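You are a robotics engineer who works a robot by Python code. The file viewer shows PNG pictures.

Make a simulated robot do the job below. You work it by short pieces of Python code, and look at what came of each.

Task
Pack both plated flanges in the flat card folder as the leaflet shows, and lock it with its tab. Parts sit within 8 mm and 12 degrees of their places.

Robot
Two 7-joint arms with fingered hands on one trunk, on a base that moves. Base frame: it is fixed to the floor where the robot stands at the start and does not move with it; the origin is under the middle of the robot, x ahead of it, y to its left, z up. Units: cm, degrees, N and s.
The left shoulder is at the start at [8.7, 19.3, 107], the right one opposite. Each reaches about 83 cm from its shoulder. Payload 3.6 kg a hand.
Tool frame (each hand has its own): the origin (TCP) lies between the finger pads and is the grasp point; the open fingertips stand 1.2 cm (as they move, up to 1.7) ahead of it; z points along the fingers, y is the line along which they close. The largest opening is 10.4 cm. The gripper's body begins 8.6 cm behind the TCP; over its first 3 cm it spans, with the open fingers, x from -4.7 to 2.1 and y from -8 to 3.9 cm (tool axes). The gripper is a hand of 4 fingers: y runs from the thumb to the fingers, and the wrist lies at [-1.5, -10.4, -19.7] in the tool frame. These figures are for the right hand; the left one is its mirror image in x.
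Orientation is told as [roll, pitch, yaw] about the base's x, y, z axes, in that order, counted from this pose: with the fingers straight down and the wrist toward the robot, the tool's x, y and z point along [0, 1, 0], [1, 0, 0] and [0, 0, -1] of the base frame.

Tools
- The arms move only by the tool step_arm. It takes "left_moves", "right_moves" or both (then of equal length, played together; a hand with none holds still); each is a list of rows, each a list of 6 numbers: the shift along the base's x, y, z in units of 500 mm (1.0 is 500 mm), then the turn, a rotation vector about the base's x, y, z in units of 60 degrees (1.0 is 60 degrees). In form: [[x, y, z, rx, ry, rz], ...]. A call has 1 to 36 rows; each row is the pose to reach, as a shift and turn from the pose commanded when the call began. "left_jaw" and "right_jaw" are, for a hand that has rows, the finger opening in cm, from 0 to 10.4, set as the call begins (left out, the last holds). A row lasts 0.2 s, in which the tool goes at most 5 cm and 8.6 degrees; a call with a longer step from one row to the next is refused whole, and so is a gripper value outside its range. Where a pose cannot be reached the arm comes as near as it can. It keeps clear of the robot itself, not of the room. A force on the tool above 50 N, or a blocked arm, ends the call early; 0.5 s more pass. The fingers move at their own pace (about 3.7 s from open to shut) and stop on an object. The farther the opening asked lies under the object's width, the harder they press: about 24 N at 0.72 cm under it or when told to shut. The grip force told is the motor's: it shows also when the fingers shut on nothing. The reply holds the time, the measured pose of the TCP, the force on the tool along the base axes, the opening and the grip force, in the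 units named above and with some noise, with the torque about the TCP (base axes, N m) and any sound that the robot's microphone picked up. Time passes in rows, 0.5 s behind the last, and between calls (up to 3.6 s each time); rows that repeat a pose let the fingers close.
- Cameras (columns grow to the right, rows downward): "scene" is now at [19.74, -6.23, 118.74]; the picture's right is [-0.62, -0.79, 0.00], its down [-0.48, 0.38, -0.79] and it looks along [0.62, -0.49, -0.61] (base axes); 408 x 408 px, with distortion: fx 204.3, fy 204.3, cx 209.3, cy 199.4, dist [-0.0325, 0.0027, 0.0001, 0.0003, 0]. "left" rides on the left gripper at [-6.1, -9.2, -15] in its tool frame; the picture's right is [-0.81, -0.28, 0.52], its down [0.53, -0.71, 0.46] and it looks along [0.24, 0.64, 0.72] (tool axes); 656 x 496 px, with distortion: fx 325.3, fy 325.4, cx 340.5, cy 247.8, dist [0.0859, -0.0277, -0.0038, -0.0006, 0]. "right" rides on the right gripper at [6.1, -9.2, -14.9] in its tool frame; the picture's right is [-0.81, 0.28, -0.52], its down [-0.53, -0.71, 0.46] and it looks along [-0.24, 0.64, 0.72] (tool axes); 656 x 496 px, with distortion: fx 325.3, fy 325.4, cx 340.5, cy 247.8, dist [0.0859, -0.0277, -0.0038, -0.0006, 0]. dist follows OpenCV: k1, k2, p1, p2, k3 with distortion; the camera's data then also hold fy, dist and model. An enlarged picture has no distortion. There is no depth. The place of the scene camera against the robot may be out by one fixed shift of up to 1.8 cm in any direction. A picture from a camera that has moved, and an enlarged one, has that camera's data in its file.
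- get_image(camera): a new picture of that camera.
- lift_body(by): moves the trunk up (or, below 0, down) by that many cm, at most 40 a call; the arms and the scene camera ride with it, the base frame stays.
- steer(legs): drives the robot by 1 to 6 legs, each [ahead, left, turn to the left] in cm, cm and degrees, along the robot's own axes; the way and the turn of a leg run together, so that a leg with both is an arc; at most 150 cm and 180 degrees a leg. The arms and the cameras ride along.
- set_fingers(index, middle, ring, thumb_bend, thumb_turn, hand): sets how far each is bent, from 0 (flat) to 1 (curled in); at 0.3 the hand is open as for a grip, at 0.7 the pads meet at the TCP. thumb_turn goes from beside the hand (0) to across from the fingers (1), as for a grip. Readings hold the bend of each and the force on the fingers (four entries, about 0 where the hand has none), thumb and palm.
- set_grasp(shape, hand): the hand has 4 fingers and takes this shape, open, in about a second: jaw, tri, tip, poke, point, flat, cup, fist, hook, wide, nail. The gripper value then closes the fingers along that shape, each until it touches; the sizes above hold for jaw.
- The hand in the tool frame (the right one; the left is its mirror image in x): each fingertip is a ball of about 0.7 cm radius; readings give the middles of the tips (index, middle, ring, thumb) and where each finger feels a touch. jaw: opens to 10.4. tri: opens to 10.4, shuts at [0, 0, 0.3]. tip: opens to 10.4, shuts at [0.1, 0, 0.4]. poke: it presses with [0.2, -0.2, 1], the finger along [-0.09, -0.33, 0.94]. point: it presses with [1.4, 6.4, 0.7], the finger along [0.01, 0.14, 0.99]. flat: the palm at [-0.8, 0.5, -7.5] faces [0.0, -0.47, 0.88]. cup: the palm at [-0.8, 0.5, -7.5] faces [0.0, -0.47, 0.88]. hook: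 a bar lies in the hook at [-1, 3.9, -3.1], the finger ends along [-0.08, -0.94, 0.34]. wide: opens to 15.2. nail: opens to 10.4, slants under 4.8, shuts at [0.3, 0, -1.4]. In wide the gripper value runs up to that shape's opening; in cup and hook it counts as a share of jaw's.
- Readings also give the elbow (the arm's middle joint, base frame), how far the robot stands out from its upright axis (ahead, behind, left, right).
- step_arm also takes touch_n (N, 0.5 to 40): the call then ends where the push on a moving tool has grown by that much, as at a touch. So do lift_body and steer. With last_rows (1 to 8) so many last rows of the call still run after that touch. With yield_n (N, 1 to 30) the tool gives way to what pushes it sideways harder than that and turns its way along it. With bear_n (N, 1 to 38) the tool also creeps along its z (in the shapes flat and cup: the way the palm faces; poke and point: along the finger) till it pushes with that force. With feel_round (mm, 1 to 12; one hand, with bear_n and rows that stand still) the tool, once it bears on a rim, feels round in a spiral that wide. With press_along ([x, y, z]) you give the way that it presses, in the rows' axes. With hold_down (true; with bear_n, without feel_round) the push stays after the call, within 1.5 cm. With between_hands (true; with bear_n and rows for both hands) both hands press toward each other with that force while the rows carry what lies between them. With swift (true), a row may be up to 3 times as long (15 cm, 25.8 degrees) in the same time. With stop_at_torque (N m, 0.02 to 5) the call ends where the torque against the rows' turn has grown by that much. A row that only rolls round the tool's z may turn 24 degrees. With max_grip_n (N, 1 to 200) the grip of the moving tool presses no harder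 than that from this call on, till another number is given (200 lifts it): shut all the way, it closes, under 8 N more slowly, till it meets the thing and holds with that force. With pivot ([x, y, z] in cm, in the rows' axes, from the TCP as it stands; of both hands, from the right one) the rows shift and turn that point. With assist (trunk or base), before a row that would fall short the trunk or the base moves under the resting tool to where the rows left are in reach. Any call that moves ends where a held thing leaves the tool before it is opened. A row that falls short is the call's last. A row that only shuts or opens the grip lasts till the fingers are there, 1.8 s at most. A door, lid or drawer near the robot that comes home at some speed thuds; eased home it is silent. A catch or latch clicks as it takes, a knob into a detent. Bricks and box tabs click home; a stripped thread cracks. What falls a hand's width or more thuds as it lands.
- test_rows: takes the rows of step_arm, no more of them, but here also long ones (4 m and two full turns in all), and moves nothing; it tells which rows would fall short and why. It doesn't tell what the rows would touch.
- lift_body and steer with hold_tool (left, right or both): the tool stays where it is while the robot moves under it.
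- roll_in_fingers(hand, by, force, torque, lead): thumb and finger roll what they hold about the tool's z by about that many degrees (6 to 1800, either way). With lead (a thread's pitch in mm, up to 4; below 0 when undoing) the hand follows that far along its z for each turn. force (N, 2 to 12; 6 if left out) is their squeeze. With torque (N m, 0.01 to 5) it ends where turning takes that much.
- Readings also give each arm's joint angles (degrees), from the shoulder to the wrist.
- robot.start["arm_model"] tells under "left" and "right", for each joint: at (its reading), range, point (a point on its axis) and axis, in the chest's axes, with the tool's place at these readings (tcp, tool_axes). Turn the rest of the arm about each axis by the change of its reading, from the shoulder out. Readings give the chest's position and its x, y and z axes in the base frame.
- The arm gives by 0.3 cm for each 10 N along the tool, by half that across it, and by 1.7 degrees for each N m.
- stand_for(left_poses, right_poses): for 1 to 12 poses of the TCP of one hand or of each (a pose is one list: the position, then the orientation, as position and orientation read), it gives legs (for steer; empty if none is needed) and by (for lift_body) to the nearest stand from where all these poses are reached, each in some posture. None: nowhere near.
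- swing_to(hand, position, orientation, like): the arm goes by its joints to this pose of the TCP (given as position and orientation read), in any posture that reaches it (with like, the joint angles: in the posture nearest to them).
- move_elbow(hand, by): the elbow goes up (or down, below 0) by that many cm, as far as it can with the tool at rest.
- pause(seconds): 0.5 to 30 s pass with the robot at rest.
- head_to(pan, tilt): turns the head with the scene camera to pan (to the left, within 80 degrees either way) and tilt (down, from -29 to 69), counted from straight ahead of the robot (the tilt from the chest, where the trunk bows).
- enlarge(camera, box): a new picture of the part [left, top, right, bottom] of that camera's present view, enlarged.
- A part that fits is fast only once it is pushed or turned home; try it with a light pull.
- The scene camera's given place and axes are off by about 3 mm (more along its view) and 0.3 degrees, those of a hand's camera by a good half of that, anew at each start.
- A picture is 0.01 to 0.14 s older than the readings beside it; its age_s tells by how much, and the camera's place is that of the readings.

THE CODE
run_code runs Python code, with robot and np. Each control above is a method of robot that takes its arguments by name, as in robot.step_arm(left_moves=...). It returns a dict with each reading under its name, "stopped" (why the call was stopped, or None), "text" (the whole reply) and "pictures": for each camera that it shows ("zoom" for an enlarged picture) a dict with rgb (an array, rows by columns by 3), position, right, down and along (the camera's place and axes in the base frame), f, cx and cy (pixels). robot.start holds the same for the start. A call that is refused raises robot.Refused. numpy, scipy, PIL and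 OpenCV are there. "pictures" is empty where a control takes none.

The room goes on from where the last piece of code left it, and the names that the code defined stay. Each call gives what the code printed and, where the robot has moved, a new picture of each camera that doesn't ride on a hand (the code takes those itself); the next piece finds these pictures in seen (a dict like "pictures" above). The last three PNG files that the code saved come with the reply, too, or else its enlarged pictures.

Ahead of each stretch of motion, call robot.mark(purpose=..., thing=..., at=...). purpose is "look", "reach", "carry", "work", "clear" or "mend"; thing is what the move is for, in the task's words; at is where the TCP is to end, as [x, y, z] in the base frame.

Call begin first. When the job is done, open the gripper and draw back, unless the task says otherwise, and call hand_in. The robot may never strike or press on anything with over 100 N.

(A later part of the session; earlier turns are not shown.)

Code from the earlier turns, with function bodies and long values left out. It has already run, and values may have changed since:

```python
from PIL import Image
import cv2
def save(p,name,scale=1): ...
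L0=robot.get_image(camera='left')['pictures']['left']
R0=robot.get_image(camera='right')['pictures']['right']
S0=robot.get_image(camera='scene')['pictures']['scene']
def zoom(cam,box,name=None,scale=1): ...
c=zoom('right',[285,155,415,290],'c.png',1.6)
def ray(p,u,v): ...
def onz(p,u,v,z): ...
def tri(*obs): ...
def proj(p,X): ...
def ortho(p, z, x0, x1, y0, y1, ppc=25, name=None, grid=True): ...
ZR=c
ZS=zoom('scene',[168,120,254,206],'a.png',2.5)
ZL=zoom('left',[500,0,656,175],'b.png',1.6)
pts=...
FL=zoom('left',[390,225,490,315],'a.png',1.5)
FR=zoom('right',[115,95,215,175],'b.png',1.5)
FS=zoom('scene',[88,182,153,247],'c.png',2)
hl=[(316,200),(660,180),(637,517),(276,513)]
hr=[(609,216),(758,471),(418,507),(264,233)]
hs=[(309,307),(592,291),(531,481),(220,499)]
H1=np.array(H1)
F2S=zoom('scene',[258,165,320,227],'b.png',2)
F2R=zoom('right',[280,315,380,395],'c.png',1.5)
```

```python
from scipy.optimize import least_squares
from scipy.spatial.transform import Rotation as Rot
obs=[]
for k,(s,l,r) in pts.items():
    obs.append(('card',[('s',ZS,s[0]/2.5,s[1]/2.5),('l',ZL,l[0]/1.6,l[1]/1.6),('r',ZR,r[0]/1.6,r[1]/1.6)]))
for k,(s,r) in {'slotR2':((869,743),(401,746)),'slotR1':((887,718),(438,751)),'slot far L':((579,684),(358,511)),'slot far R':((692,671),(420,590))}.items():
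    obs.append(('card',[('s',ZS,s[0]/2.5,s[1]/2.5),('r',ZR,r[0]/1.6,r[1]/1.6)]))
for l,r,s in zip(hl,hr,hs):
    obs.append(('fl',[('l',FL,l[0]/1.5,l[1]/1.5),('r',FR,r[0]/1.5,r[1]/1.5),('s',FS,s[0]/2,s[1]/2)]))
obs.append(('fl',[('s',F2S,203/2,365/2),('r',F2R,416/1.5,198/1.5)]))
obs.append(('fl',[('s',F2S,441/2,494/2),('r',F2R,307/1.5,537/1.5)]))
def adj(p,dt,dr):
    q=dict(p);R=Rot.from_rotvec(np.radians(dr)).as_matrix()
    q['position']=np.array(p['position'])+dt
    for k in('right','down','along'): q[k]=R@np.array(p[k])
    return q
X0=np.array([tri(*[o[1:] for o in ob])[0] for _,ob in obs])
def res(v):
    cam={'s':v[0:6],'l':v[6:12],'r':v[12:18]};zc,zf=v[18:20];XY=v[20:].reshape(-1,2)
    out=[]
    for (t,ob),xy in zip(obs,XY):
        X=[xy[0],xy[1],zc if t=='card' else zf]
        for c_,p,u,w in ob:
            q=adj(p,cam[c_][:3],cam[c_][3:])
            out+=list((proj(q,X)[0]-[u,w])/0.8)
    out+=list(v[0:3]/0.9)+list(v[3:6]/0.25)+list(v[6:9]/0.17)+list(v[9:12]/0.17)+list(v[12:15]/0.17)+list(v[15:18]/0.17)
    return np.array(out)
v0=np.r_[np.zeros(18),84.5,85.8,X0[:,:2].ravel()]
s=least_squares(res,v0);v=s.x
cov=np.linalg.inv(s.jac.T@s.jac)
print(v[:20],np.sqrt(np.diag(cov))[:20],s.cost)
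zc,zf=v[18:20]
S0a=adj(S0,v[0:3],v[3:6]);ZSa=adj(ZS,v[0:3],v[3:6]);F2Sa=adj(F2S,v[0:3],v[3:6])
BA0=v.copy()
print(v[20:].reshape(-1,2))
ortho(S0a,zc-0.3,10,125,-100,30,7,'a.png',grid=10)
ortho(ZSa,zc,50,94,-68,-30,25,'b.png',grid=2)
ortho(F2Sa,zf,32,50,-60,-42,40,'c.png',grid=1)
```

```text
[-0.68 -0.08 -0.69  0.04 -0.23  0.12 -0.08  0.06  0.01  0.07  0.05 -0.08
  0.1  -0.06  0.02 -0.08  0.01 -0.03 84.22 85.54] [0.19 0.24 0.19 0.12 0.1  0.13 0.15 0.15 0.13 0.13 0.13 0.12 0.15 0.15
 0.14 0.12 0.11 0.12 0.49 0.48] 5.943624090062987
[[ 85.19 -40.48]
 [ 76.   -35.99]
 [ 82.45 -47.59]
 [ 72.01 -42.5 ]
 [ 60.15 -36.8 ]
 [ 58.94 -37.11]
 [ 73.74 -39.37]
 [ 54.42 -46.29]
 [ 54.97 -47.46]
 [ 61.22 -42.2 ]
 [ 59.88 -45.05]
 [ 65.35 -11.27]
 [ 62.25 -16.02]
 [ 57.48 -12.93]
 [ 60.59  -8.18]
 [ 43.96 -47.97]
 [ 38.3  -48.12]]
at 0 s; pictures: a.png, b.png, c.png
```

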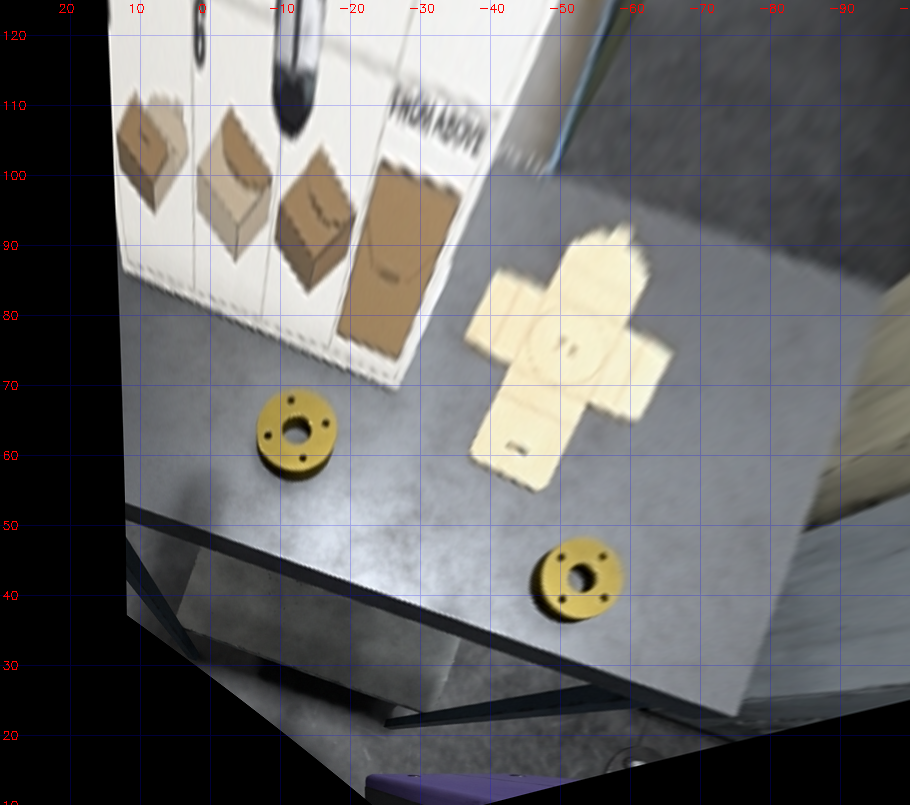

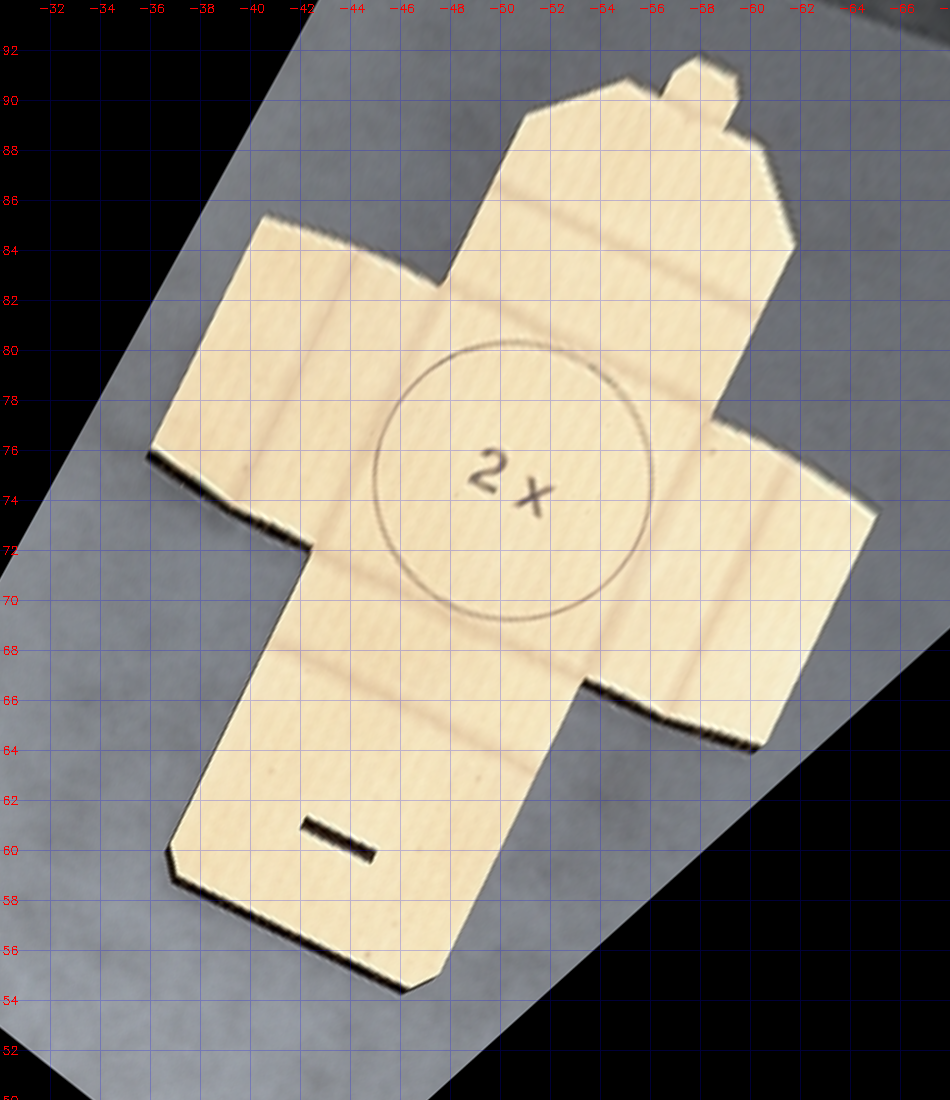

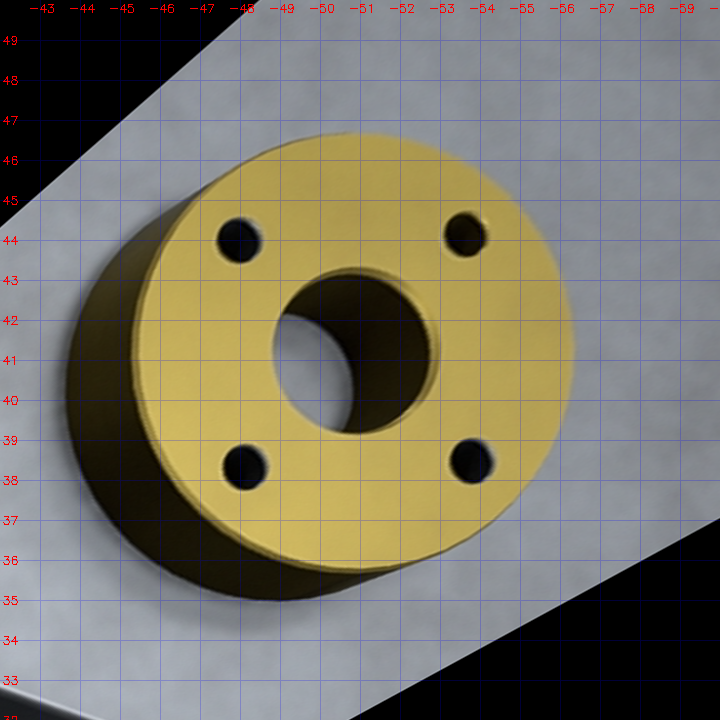

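```python
def o2w(u,v): return np.array([94-v/25,-30-u/25])
P={'innerFL':(441,288),'innerFR':(711,419),'innerNR':(585,678),'innerNL':(312,545),'LflapF':(264,217),'LflapN':(151,449),'RflapF':(878,513),'RflapN':(761,745),
'slotL1':(170,843),'slotL2':(177,876),'slotR2':(408,988),'slotR1':(440,974),'tabflapL1':(527,114),'tabflapL2':(627,80),'tabflapR2':(762,147),'tabflapR1':(795,245),
'tabrootL':(662,97),'tabrootR':(724,129),'tabL':(673,72),'tabR':(739,97),'tabtipL':(697,57),'tabtipR':(738,78),'slotFL':(306,817),'slotFR':(376,851),'slotNL':(301,828),'slotNR':(371,863),
'creaseT':(500,187),'creaseS':(268,642),'creaseL':(236,508),'creaseR':(670,712)}
W={k:o2w(*p) for k,p in P.items()}
C=np.mean([W[k] for k in('innerFL','innerFR','innerNR','innerNL')],0)
d=(W['tabflapL1']+W['tabflapR1']-W['slotL1']-W['slotR1']);th=np.arctan2(d[1],d[0]);print(C,np.degrees(th))
R2=np.array([[np.cos(th),np.sin(th)],[-np.sin(th),np.cos(th)]])
for k in W: print(k,R2@(W[k]-C))
a=zoom('scene',[55,120,100,165],'a.png',2)
b=zoom('scene',[280,40,330,90],'b.png',2)
c=zoom('left',[345,390,425,455],'c.png',1.3)
for nm,uv,z in [('table FR corner',(980/2.5,495/2.5),zc-.3),('table BR',(676/2.5,318/2.5),zc-.3),('front L',(0,758/2.5),zc-.3),('leg R foot',(740/2.5,805/2.5),0),('leg L foot',(240/2.5,1003/2.5),0),('blue cab',(930/2.5,540/2.5),0),('stool',(1000/2.5,585/2.5),0)]:
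    print(nm,onz(S0a,*uv,z))
```

```text
[ 74.7  -50.49] -26.028116371007563
innerFL [5.74 5.97]
innerFR [ 5.77 -6.03]
innerNR [-5.75 -6.05]
innerNL [-5.76  6.1 ]
LflapF [ 5.19 13.58]
LflapN [-5.14 13.57]
RflapF [  5.32 -13.68]
RflapN [ -5.07 -13.55]
slotL1 [-18.96   5.97]
slotL2 [-20.03   5.14]
slotR2 [-20.    -5.13]
slotR1 [-18.93  -6.03]
tabflapL1 [13.5   5.94]
tabflapL2 [16.48  2.94]
tabflapR2 [16.44 -3.09]
tabflapR1 [13.5  -5.99]
tabrootL [16.48  1.38]
tabrootR [16.42 -1.41]
tabL [17.58  1.43]
tabR [17.84 -1.38]
tabtipL [18.54  0.83]
tabtipR [18.5  -1.01]
slotFL [-15.64   1.54]
slotFR [-15.64  -1.57]
slotNL [-16.13   1.53]
slotNR [-16.16  -1.6 ]
creaseT [10.41  5.63]
creaseS [-10.02   5.98]
creaseL [-5.77  9.48]
creaseR [-5.48 -9.7 ]
table FR corner [ 22.69 -74.55  83.92]
table BR [ 82.63 -95.68  83.92]
front L [53.34 12.14 83.92]
leg R foot [ 26.4 -70.7   0. ]
leg L foot [59.67 23.24  0.  ]
blue cab [  34.03 -197.33    0.  ]
stool [  11.41 -191.66    0.  ]
at 0 s; pictures: a.png, b.png, c.png
```

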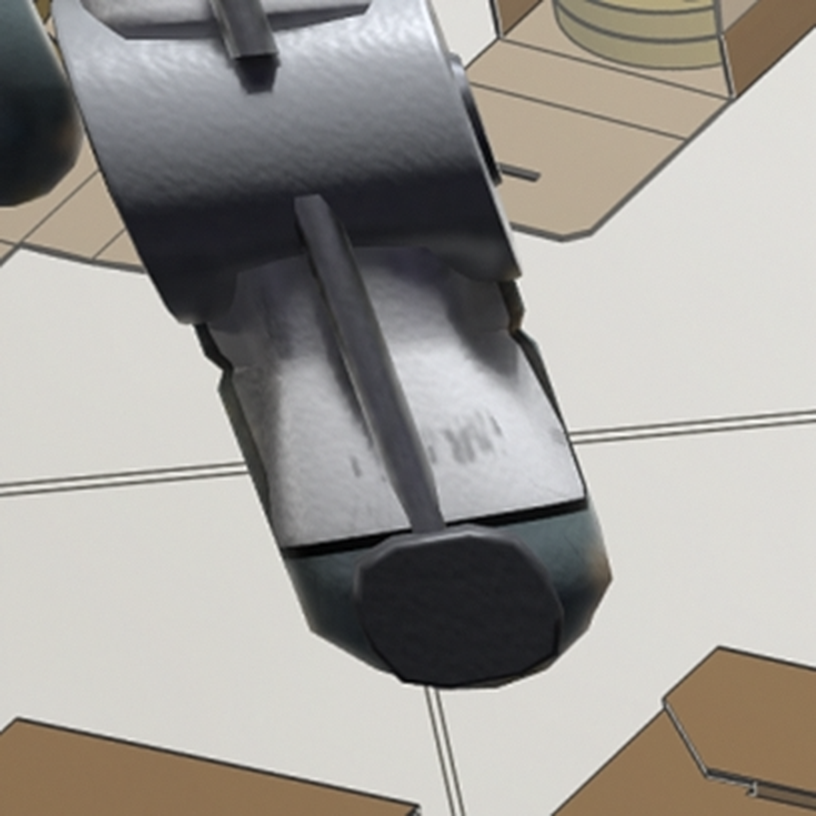

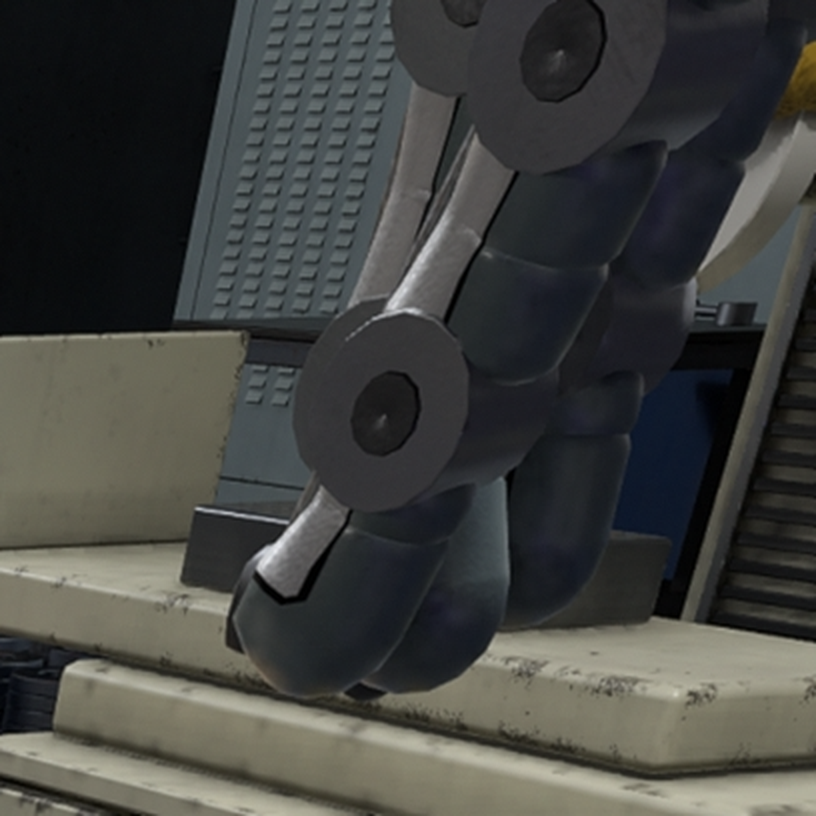

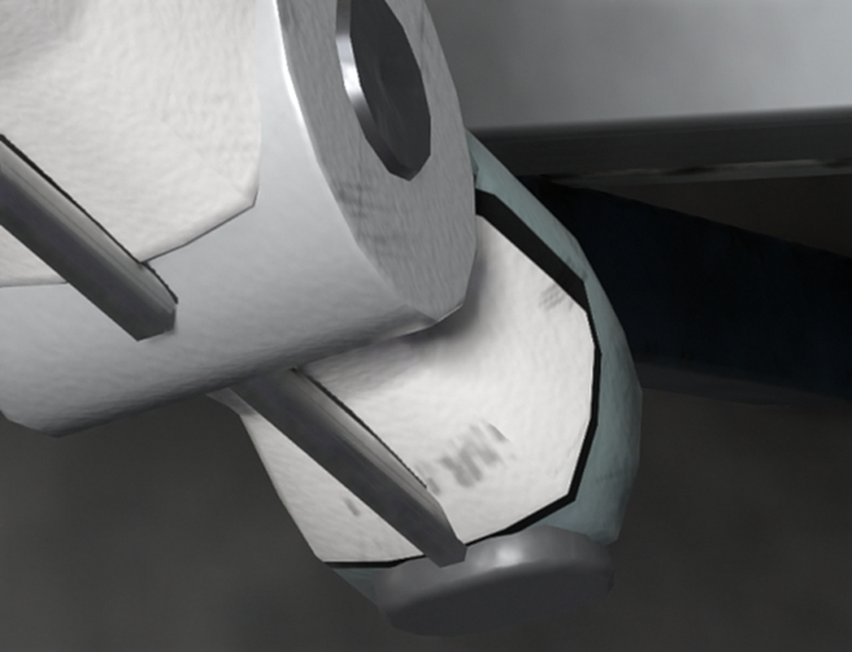

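```python
AM=robot.start['arm_model']
R0m=np.array([[0,1,0],[1,0,0],[0,0,-1.]]).T
def RPY(r,p,y): return Rot.from_euler('xyz',[r,p,y],degrees=True).as_matrix()@R0m
def toRPY(R): return Rot.from_matrix(R@R0m.T).as_euler('xyz',degrees=True)
def rv(a,deg):
    a=np.array(a,float);a=a/np.linalg.norm(a);t=np.radians(deg);K=np.array([[0,-a[2],a[1]],[a[2],0,-a[0]],[-a[1],a[0],0]])
    return np.eye(3)+np.sin(t)*K+(1-np.cos(t))*K@K
def fk(h,q):
    m=AM[h];R=np.eye(3);t=np.zeros(3);P=[]
    for i in range(7):
        p=np.array(m['point'][i]);P.append(R@p+t)
        Ri=rv(m['axis'][i],q[i]-m['at'][i]);t=R@(p-Ri@p)+t;R=R@Ri
    return R@np.array(m['tcp'])+t,R@np.array(m['tool_axes']).T,np.array(P)
def ik(h,pos,R,cp,cR,q0=None,n=6,seed=0):
    pos=cR.T@(np.array(pos)-cp);R=cR.T@R
    rg=np.array(AM[h]['range']);mid=rg.mean(1);half=(rg[:,1]-rg[:,0])/2
    rng=np.random.default_rng(seed);out=[]
    def f(q):
        p,Rr,_=fk(h,q)
        return np.r_[p-pos,Rot.from_matrix(Rr@R.T).as_rotvec()*30,0.05*((q-mid)/half)**3]
    for i in range(n):
        s0=np.clip(q0,rg[:,0]+1,rg[:,1]-1) if (i==0 and q0 is not None) else mid+half*rng.uniform(-.7,.7,7)
        s=least_squares(f,s0,bounds=(rg[:,0],rg[:,1]),max_nfev=60)
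        e=np.linalg.norm(s.fun[:6]);mg=np.min(np.minimum(s.x-rg[:,0],rg[:,1]-s.x))
        out.append((e,mg,s.x,cR@fk(h,s.x)[2][3]+cp))
    return out
cp=np.array(robot.start['chest position']);cR=np.array(robot.start['chest axes']).T
for h in('left','right'):
    p,R,_=fk(h,AM[h]['at']);print(cR@p+cp,toRPY(cR@R))
for lift in (0,10,20):
  for x in (50,58):
    for y,yaw in ((-18,0),(0,0),(-12,90),(0,90),(0,45)):
        o=ik('right',[x,y,85],RPY(0,0,yaw),cp+[0,0,lift],cR,AM['right']['at'],n=1)[0]
        print(lift,x,y,yaw,round(o[0],2),round(o[1]),o[2].round(),o[3].round())
```

```text
[ 47.83  -7.67 109.98] [ 0. -0.  0.]
[ 31.   -36.73 114.78] [ 0.   -0.01  0.01]
0 50 -18 0 0.0 15 [-24. 126.  48. 129.  54. -58.  88.] [ 27. -43. 116.]
0 50 0 0 2.78 0 [-60. 147.  90. 123.  48. -87.  90.] [ 36. -34. 105.]
0 50 -12 90 0.0 17 [-41. 130.  66. 100. 129. -51. -57.] [ 30. -41. 111.]
0 50 0 90 0.0 1 [-47. 146.  74.  98. 118. -47. -38.] [ 36. -34. 110.]
0 50 0 45 0.0 2 [-42. 145.  70. 116.  67. -46.  48.] [ 35. -35. 112.]
0 58 -18 0 0.0 15 [-33. 132.  56. 111.  61. -54.  76.] [ 30. -41. 114.]
0 58 0 0 4.22 0 [-60. 147.  90. 109.  49. -76.  80.] [ 36. -34. 105.]
0 58 -12 90 0.0 34 [106.  37. -62.  76. 102. -81. -56.] [ 34. -36. 100.]
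0 58 0 90 3.18 0 [-59. 147.  90.  84. 113. -57. -46.] [ 36. -34. 105.]
0 58 0 45 0.53 0 [-59. 147.  90.  98.  73. -54.  25.] [ 36. -34. 105.]
10 50 -18 0 0.0 13 [-35. 134.  39. 124.  33. -52. 105.] [ 31. -40. 123.]
10 50 0 0 3.47 0 [-66. 147.  78. 119.  36. -77.  96.] [ 36. -34. 111.]
10 50 -12 90 0.0 45 [ 87.  46. -60.  96.  94. -70. -52.] [ 28. -40. 104.]
10 50 0 90 0.0 51 [ 97.  32. -74.  93.  89. -61. -37.] [ 34. -33. 105.]
10 50 0 45 0.0 32 [ 89.  34. -70. 112.  46. -65.  27.] [ 31. -35. 102.]
10 58 -18 0 0.0 11 [-45. 136.  52. 106.  45. -47.  88.] [ 33. -39. 120.]
10 58 0 0 5.03 0 [-66. 147.  81. 106.  39. -67.  86.] [ 36. -34. 112.]
10 58 -12 90 0.0 38 [ 93.  33. -56.  70.  93. -77. -64.] [ 33. -34. 104.]
10 58 0 90 0.0 44 [ 98.  21. -67.  68.  91. -69. -53.] [ 36. -28. 105.]
10 58 0 45 1.47 0 [-66. 147.  82.  95.  63. -42.  28.] [ 36. -34. 112.]
20 50 -18 0 0.0 31 [ 59.  47. -52. 113.  17. -68.  57.] [ 20. -40. 107.]
20 50 0 0 6.38 0 [-66. 147.  63. 113.  26. -62. 106.] [ 36. -34. 121.]
20 50 -12 90 0.0 43 [ 69.  35. -45.  84.  80. -72. -64.] [ 26. -36. 106.]
20 50 0 90 0.0 48 [ 80.  25. -63.  82.  78. -62. -49.] [ 31. -30. 107.]
20 50 0 45 0.0 43 [ 60.  21. -46. 101.  31. -66.   3.] [ 23. -29. 101.]
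20 58 -18 0 0.0 49 [ 68.  39. -51.  95.  23. -63.  48.] [ 24. -37. 106.]
20 58 0 0 8.0 0 [-66. 147.  67. 102.  31. -53.  97.] [ 36. -34. 121.]
20 58 -12 90 0.0 45 [ 87.  27. -58.  57.  92. -70. -77.] [ 33. -31. 111.]
20 58 0 90 0.0 37 [ 88.  14. -61.  54.  85. -65. -66.] [ 35. -24. 110.]
20 58 0 45 0.0 40 [ 72.  17. -49.  80.  41. -59.  -4.] [ 29. -26. 104.]
at 0 s; pictures: none, as the robot has not moved
```

```python
nT=np.array([0.943,-0.333]);tT=np.array([0.333,0.943])
uh=np.array([np.cos(th),np.sin(th)]);vh=np.array([-uh[1],uh[0]])
Cn=C-24*uh;print(Cn,Cn@nT-46.2,Cn@tT)
def pose(u,v,z,r,p,y,c=Cn): 
    xy=c+u*uh+v*vh
    return [float(xy[0]),float(xy[1]),float(z)]+[float(a) for a in toRPY(rv([0,0,1],-26)@RPY(r,p,y))]
r=robot.stand_for(left_poses=[pose(0,12,84.5,0,0,-90),pose(0,0,88,0,0,-45),[61.4,-12.1,85,0,0,-26],pose(10,0,85,0,0,-20)],right_poses=[pose(0,-12,84.5,0,0,90),pose(16,0,84.5,0,0,0),pose(-18,0,84.5,0,0,0),[41.2,-50.9,85,0,0,-26]])
print(r['text'])
r=robot.stand_for(right_poses=[pose(0,-12,84.5,0,0,90,C),pose(16,0,84.5,0,0,0,C),pose(-18,0,84.5,0,0,0,C)])
print(r['text'])
print(robot.test_rows(right_moves=[[0.2,-0.28,-0.58,0,0,0]])['text'])
a=zoom('left',[325,45,380,112],'a.png',1.5)
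b=zoom('left',[268,85,318,145],'b.png',1.5)
```

```text
[ 53.13 -39.96] 17.21164743665183 -19.987215273375416
legs: [[7.5, -22.5, 0.0], [0.0, 0.0, -15.0]]
by: 10.0
legs: [[22.5, -37.5, 0.0]]
by: 0.0
every row is in reach
right fingertips at the last pose, as now bent (base frame): [[46.8, -50.2, 85.5], [46.9, -51.9, 85.4], [46.9, -53.6, 85.8], [35.1, -50.8, 85.6]]
at 0 s; pictures: scene, a.png, b.png
```

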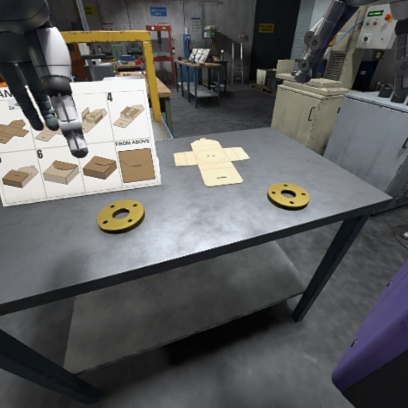

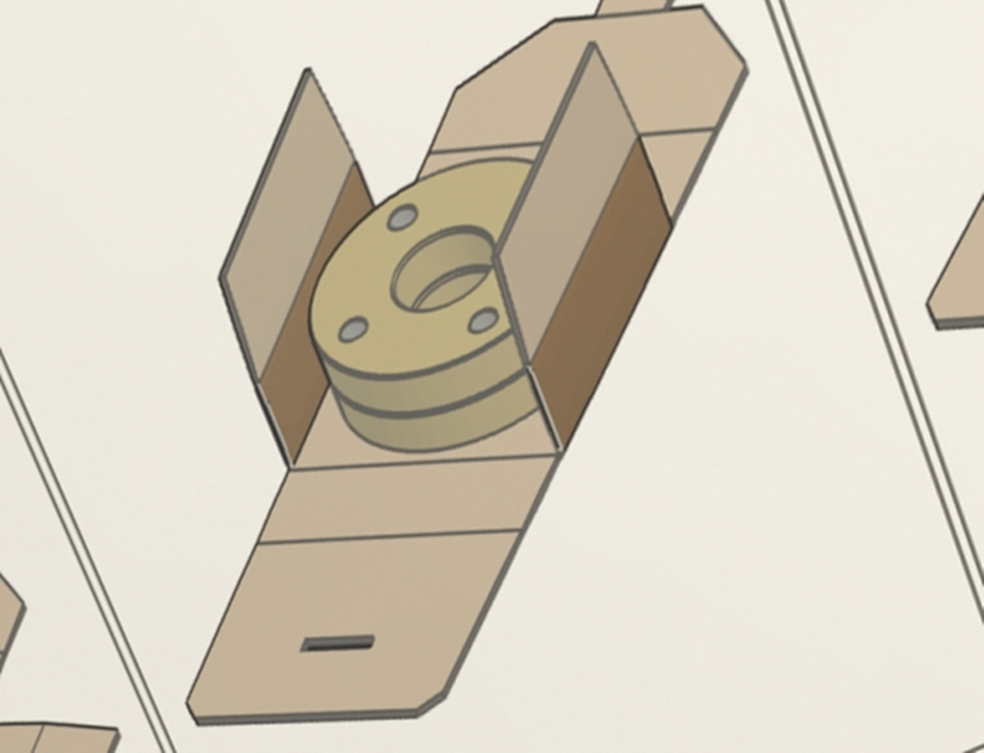

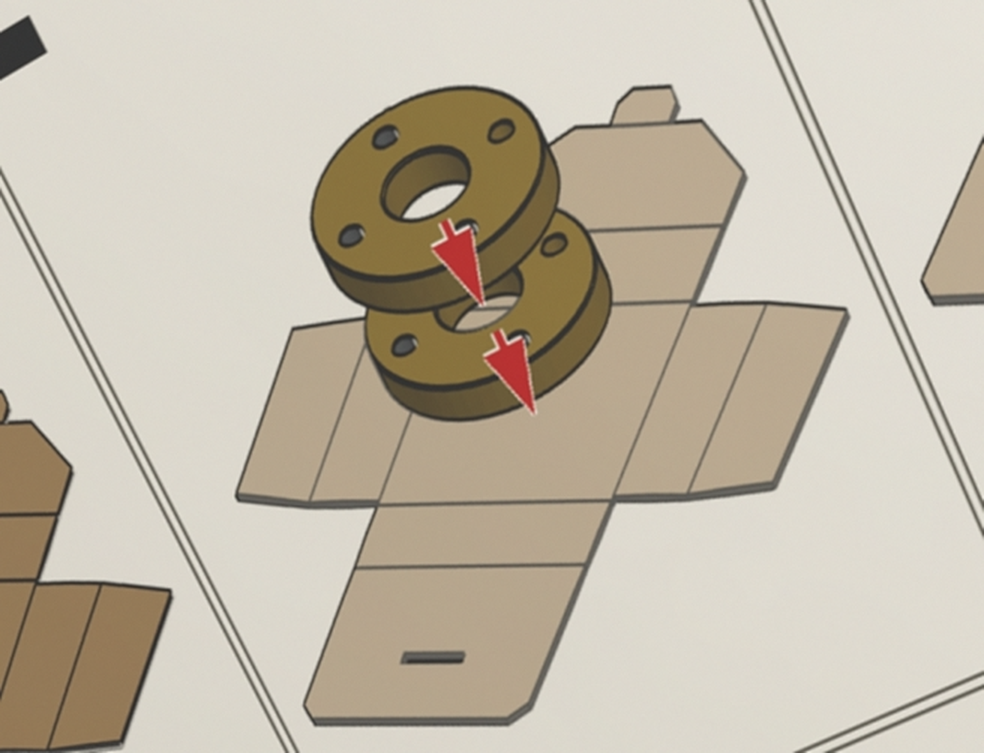

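```python
robot.mark(purpose='reach',thing='card folder',at=[60,-43,95])
r=robot.lift_body(by=14,hold_tool='both')
print(r['text'])
```

```text
time: 2.7
left_position: [47.83, -7.68, 109.93]
left_orientation: [0.1, 0.1, 0.0]
left_contact_force: [0.1, 0.6, 0.0]
left_wrist_torque: [0.0, 0.02, -0.01]
left_width: 10.38
left_grip_force: 0.1
left_shape: jaw
left_bend: [0.3, 0.3, 0.3, 0.3, 0.97]
left_finger forces: [0.0, 0.1, 0.1, 0.1, 0.1, 0.0]
left_fingertips: [[-0.68, 5.79, 0.32], [1.15, 5.87, 0.33], [2.74, 5.96, 0.03], [0.02, -5.89, 0.22]]
left_joint angles: [118.0, 10.1, -76.6, 104.6, 58.8, -103.5, 86.7]
left_elbow: [36.92, 21.86, 122.9]
right_position: [31.13, -36.86, 114.7]
right_orientation: [0.0, 0.0, 0.0]
right_contact_force: [-0.2, 0.2, 0.1]
right_wrist_torque: [0.0, 0.02, -0.01]
right_width: 10.37
right_grip_force: 0.1
right_shape: jaw
right_bend: [0.3, 0.3, 0.3, 0.3, 0.97]
right_finger forces: [0.0, 0.0, 0.0, 0.0, 0.0, 0.0]
right_fingertips: [[0.61, 5.81, 0.39], [-1.12, 5.81, 0.38], [-2.78, 5.82, -0.02], [0.04, -5.9, 0.2]]
right_joint angles: [20.2, 68.7, 57.7, 136.6, 89.0, -111.0, 30.0]
right_elbow: [7.07, -49.39, 111.51]
trunk travel left (down, up): [-43.9, 9.7]
robot x, y, heading: [-0.03, 0.06, -0.1]
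stands out: [55.5, 26.0, 27.8, 56.3]
chest position: [4.33, -0.08, 121.4]
chest axes: [[0.9077, 0.0, -0.4197], [0.0, 1.0, 0.0], [0.4197, 0.0, 0.9077]]
head pan, tilt: [-38.1, 37.7]
at 3 s; pictures: scene
```

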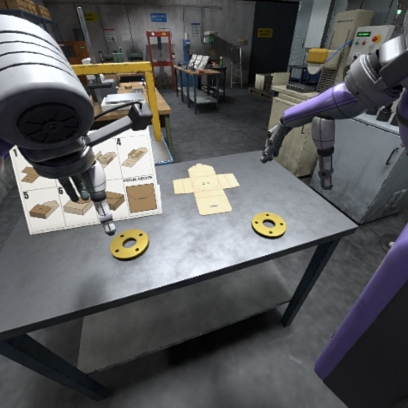

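```python
last=r
cp=np.array(r['chest position']);cR=np.array(r['chest axes']).T
S1=seen['scene'];print({k:v for k,v in S1.items() if k!='rgb'})
qn=np.array([65,30,-55,100,35,-65,10.])
for x in (42,48,54,60,66):
  for y in (-20,-10,0,10):
    s=''
    for yaw in (-30,0,30,60,90,120):
        o=ik('right',[x,y,85],RPY(0,0,yaw),cp,cR,qn,n=1)[0]
        s+=' %4d:%s'%(yaw,('%3d'%o[1]) if o[0]<0.1 else ' --')
    print(x,y,s)
a=zoom('scene',[250,40,408,198],'a.png',2.2)
b=zoom('scene',[0,70,170,240],'b.png',2.2)
ZS1=zoom('scene',[168,150,244,226],'c.png',2.5)
```

```text
{'position': array([ 16.14,  -6.23, 132.73]), 'right': array([-0.62, -0.79,  0.  ]), 'down': array([-0.48,  0.38, -0.79]), 'along': array([ 0.62, -0.49, -0.61]), 'f': 204.3, 'cx': 209.3, 'cy': 199.4, 'fy': 204.3, 'dist': array([-0.03,  0.  ,  0.  ,  0.  ,  0.  ]), 'model': 'radial', 'age_s': 0.036}
42 -20   -30: 11    0: 12   30: 18   60: 28   90: 41  120: 35
42 -10   -30: 11    0: 14   30: 16   60: 25   90: 37  120: 40
42 0   -30:  8    0: 15   30: 22   60: 28   90: 39  120: 43
42 10   -30:  3    0: 12   30: 33   60: 37   90: 42  120: 35
48 -20   -30: 15    0: 24   30: 30   60: 42   90: 45  120: 31
48 -10   -30: 10    0: 26   30: 29   60: 38   90: 49  120: 35
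48 0   -30:  7    0: 21   30: 34   60: 41   90: 52  120: 38
48 10   -30:  5    0: 20   30: 37   60: 40   90: 37  120: 28
54 -20   -30: 20    0: 37   30: 44   60: 52   90: 42  120: 24
54 -10   -30: 14    0: 33   30: 43   60: 54   90: 45  120: 29
54 0   -30: 11    0: 27   30: 47   60: 49   90: 44  120: 32
54 10   -30: 15    0: 24   30: 34   60: 35   90: 29  120: --
60 -20   -30: 27    0: 45   30: 58   60: 51   90: 35  120: --
60 -10   -30: 23    0: 40   30: 54   60: 53   90: 41  120: --
60 0   -30: 21    0: 30   30: 42   60: 41   90: 31  120: --
60 10   -30:  9    0: 21   30: 28   60: 27   90: --  120: --
66 -20   -30: 36    0: 53   30: 54   60: 32   90: --  120: --
66 -10   -30: 34    0: 43   30: 46   60: 39   90: --  120: --
66 0   -30: 19    0: 25   30: 32   60: 28   90: --  120: --
66 10   -30: --    0: 11   30: 18   60: --   90: --  120: --
at 3 s; pictures: a.png, b.png, c.png
```

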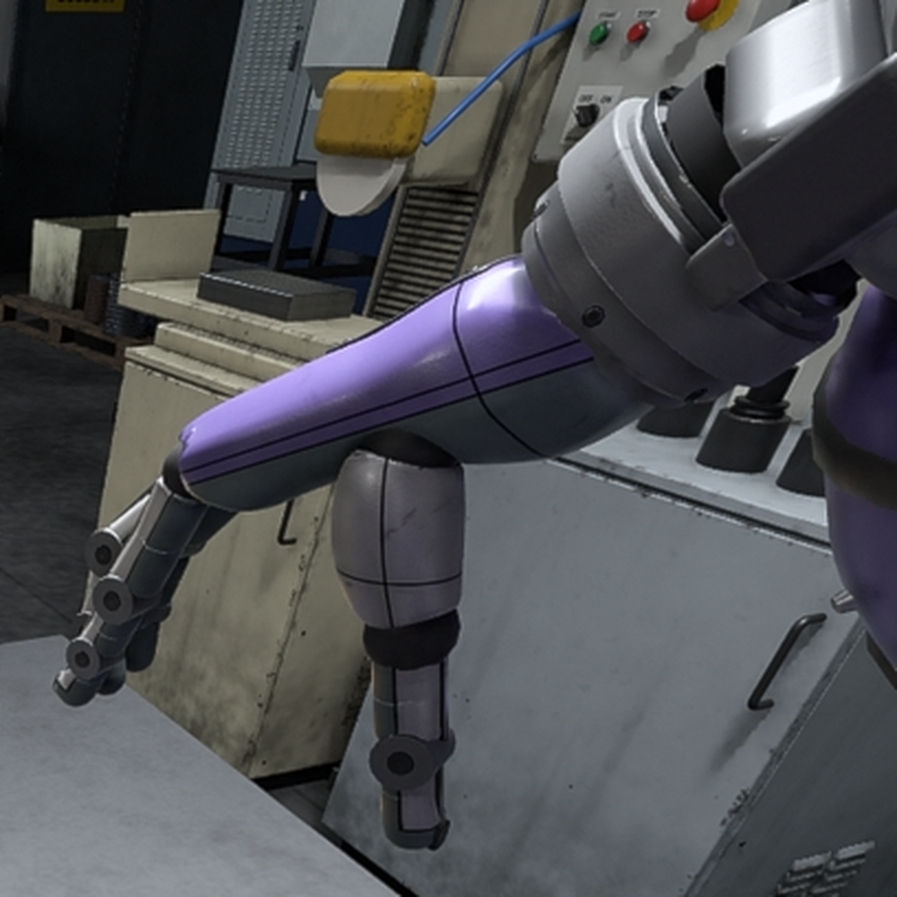

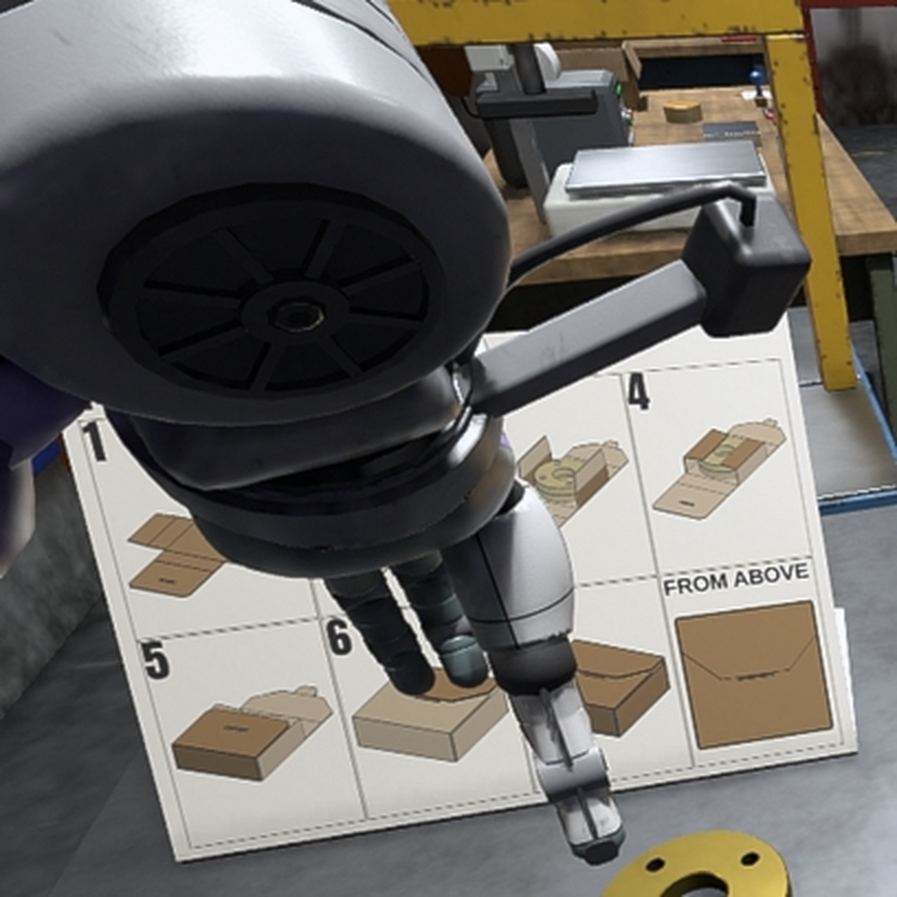

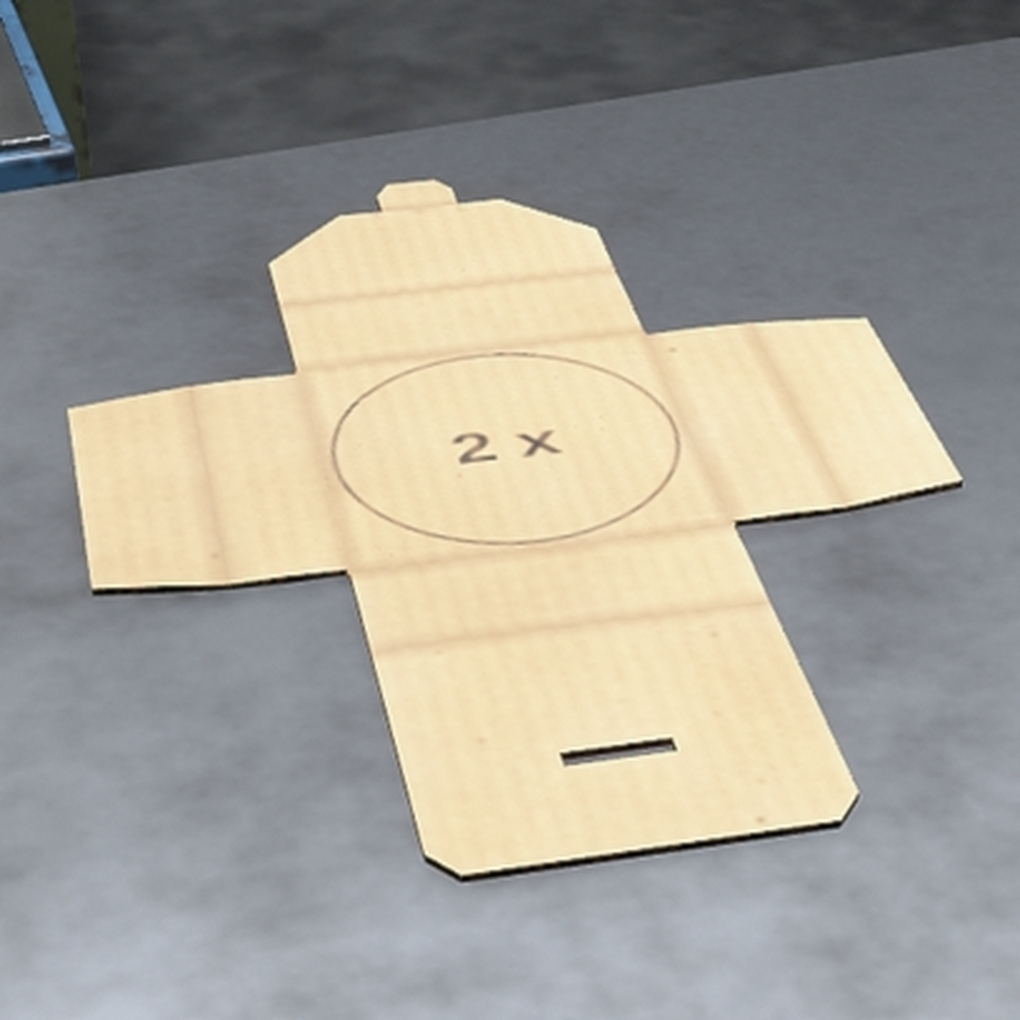

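```python
robot.mark(purpose='look',thing='table and card folder',at=[53,-40,85])
r=robot.head_to(pan=0,tilt=54)
p=robot.get_image(camera='scene')['pictures']['scene'];S2=p
print({k:v for k,v in p.items() if k!='rgb'})
save(p,'a.png',2.2)
```

```text
{'position': array([ 16.59,  -0.02, 130.1 ]), 'right': array([-0., -1.,  0.]), 'down': array([-0.81,  0.  , -0.59]), 'along': array([ 0.59, -0.  , -0.81]), 'f': 204.3, 'cx': 209.3, 'cy': 199.4, 'fy': 204.3, 'dist': array([-0.03,  0.  ,  0.  ,  0.  ,  0.  ]), 'model': 'radial', 'age_s': 0.049}
at 4 s; pictures: scene, a.png
```

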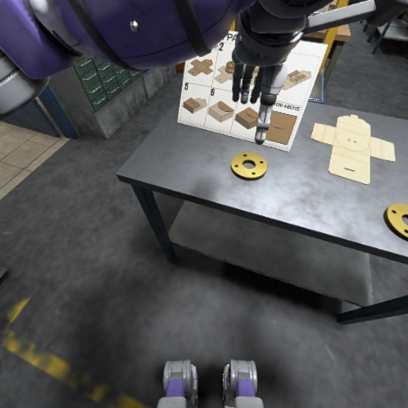

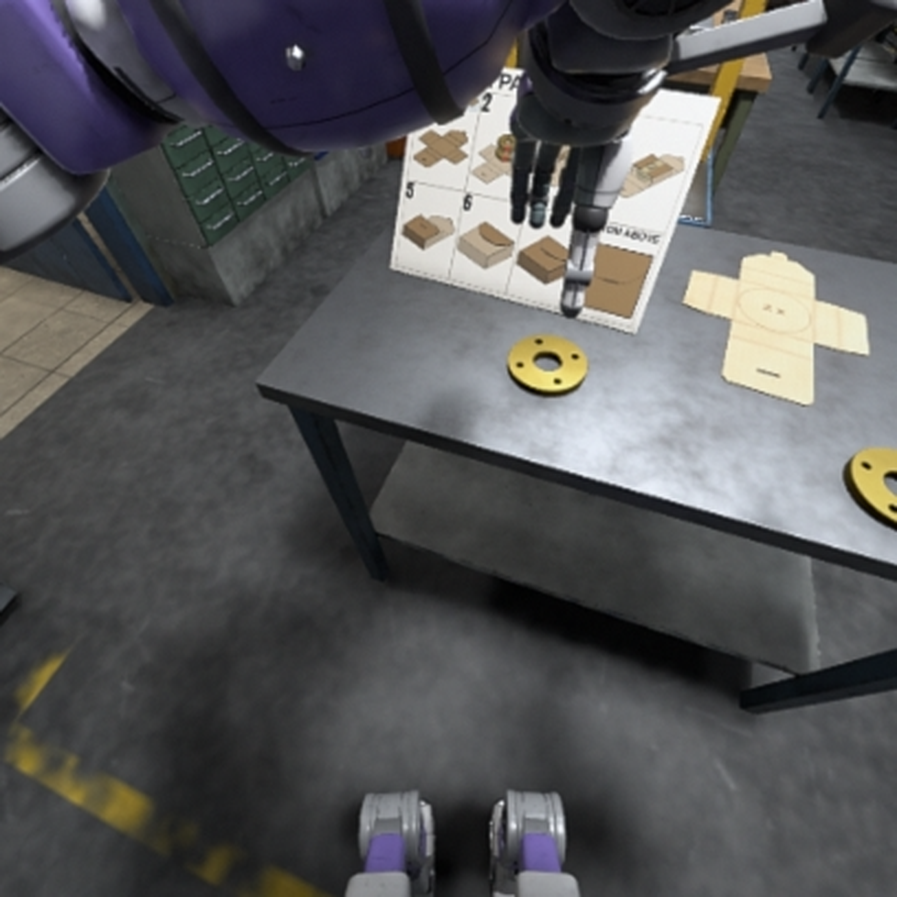

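```python
robot.mark(purpose='reach',thing='card folder',at=[63,-45,95])
r=robot.steer(legs=[[10.2,-15.5,-26]]);last=r
print(r['text'])
S3=robot.get_image(camera='scene')['pictures']['scene'];save(S3,'a.png',2.2)
L3=robot.get_image(camera='left')['pictures']['left'];save(L3,'b.png',1.3)
R3=robot.get_image(camera='right')['pictures']['right'];save(R3,'c.png',1.3)
```

```text
time: 6.5
left_position: [45.9, -44.76, 109.93]
left_orientation: [0.1, 0.0, -26.0]
left_contact_force: [0.3, 1.0, 0.0]
left_wrist_torque: [0.0, 0.03, 0.02]
left_width: 10.38
left_grip_force: 0.1
left_shape: jaw
left_bend: [0.3, 0.3, 0.3, 0.3, 0.97]
left_finger forces: [0.0, 0.0, 0.1, 0.0, 0.1, 0.0]
left_fingertips: [[-0.68, 5.79, 0.32], [1.15, 5.87, 0.33], [2.74, 5.96, 0.03], [0.02, -5.89, 0.22]]
left_joint angles: [118.1, 10.1, -76.5, 104.6, 58.8, -103.5, 86.7]
left_elbow: [49.38, -13.87, 122.8]
right_position: [18.07, -63.47, 114.84]
right_orientation: [-0.1, 0.0, -25.9]
right_contact_force: [-0.8, -0.6, -0.1]
right_wrist_torque: [0.03, -0.01, 0.02]
right_width: 10.37
right_grip_force: 0.0
right_shape: jaw
right_bend: [0.3, 0.3, 0.3, 0.3, 0.97]
right_finger forces: [0.1, 0.1, 0.1, 0.0, 0.0, 0.1]
right_fingertips: [[0.61, 5.81, 0.39], [-1.12, 5.81, 0.38], [-2.78, 5.82, -0.02], [0.04, -5.9, 0.2]]
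right_joint angles: [20.2, 68.8, 57.7, 136.6, 89.1, -111.0, 30.0]
right_elbow: [-8.79, -63.89, 111.25]
trunk travel left (down, up): [-43.6, 10.0]
robot x, y, heading: [6.67, -16.48, -26.2]
stands out: [55.5, 26.0, 27.7, 56.3]
chest position: [10.22, -18.69, 121.33]
chest axes: [[0.8155, -0.3983, -0.4198], [0.439, 0.8985, 0.0004], [0.3771, -0.1846, 0.9076]]
head pan, tilt: [-0.1, 54.0]
at 6 s; pictures: scene, a.png, b.png, c.png
```

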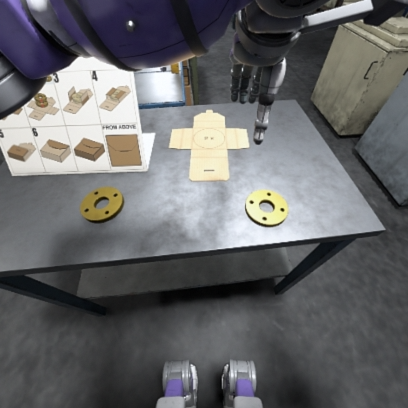

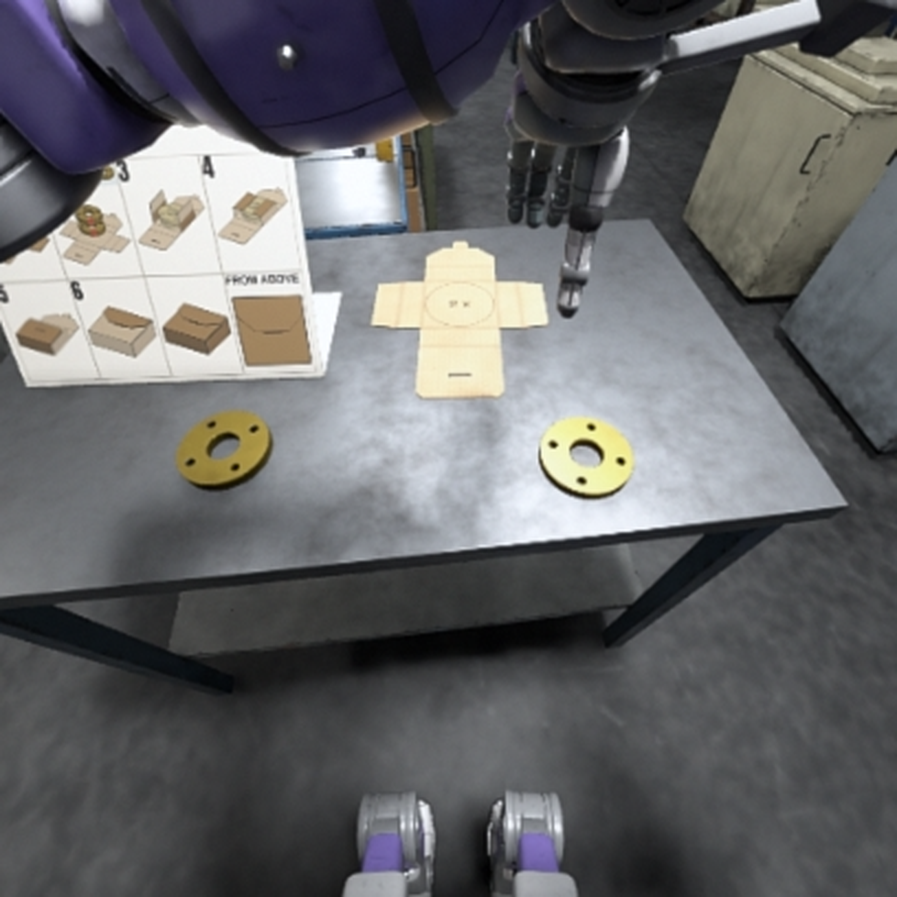

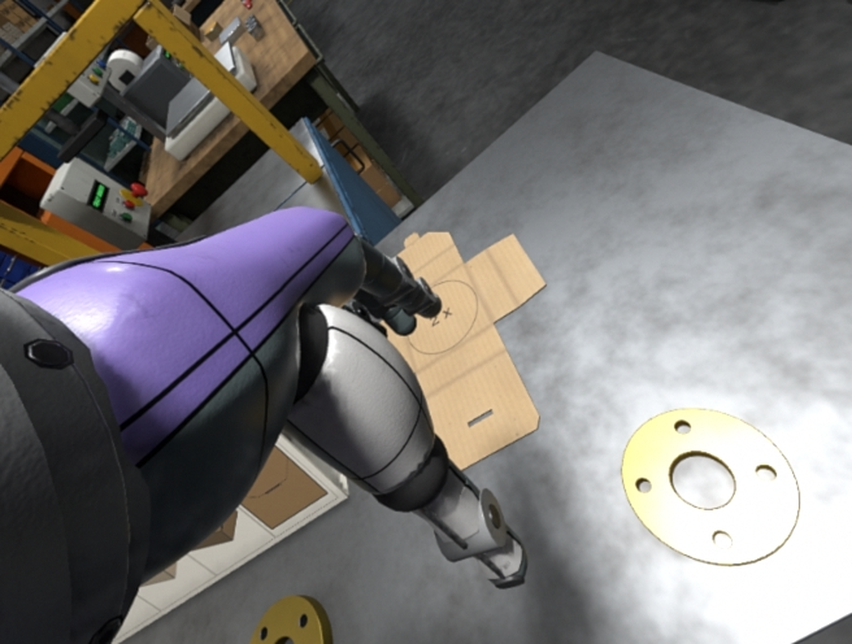

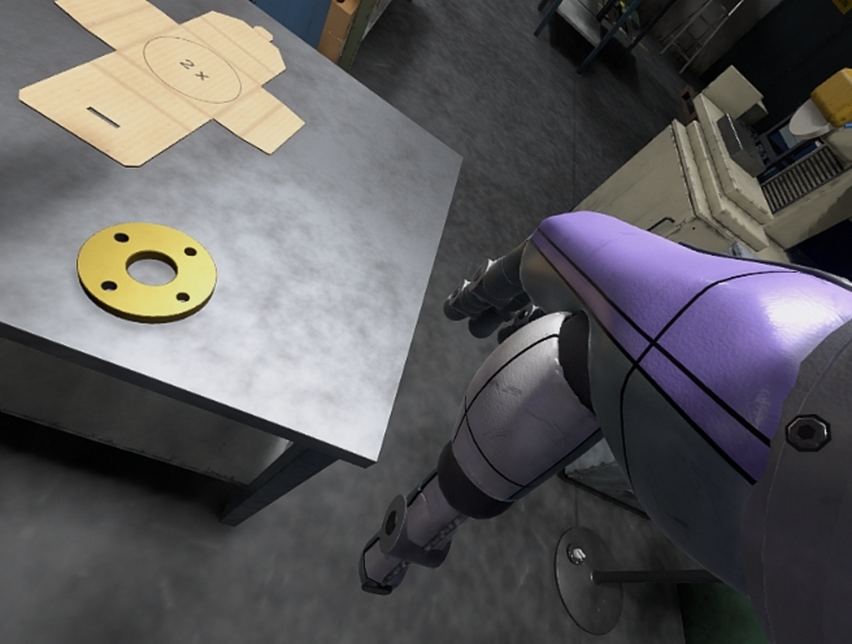

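```python
RW=rv([0,0,1],-26.0);OW=np.array([6.67,-16.48,0])
def w2b(p): return RW@np.array(p,float)+OW
def b2w(p): return RW.T@(np.array(p,float)-OW)
CAL={'scene':np.zeros(6),'left':np.zeros(6),'right':np.zeros(6)}
def rawW(p,cam):
    q=dict(p);q['position']=b2w(p['position']);q['cam']=cam
    for k in('right','down','along'): q[k]=RW.T@np.array(p[k])
    return q
def cal(q,c=None):
    raw=q.get('raw',q)
    c=CAL[raw['cam']] if c is None else c
    A=np.array([raw['right'],raw['down'],raw['along']]).T
    o=dict(raw);o['raw']=raw;o['position']=raw['position']+A@c[:3]
    A=A@Rot.from_rotvec(np.radians(c[3:])).as_matrix()
    o['right'],o['down'],o['along']=A.T
    return o
def shot(cam,name=None,scale=1):
    p=cal(rawW(robot.get_image(camera=cam)['pictures'][cam],cam))
    if name: save(p,name,scale)
    return p
def zm(cam,box,name=None,scale=1):
    p=cal(rawW(robot.enlarge(camera=cam,box=[int(round(b)) for b in box])['pictures']['zoom'],cam))
    if name: save(p,name,scale)
    return p
def zat(cam,X,size,name=None,scale=1):
    p=shot(cam);uv=proj(p,X)[0];d=(np.array(X)-p['position'])@p['along'];h=size/2*p['f']/d
    H,Wd=p['rgb'].shape[:2];w=h*Wd/H
    w=min(w,Wd/2);h=min(h,H/2)
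    u=np.clip(uv[0],w,Wd-w);v=np.clip(uv[1],h,H-h)
    return zm(cam,[u-w,v-h,u+w,v+h],name,scale)
A_s=zm('scene',[160,100,300,240],'a.png',2.5)
A_l=zm('left',[300,165,630,445],'b.png',1.6)
A_r=zm('right',[0,0,300,260],'c.png',1.6)
```

```text
at 6 s; pictures: a.png, b.png, c.png
```

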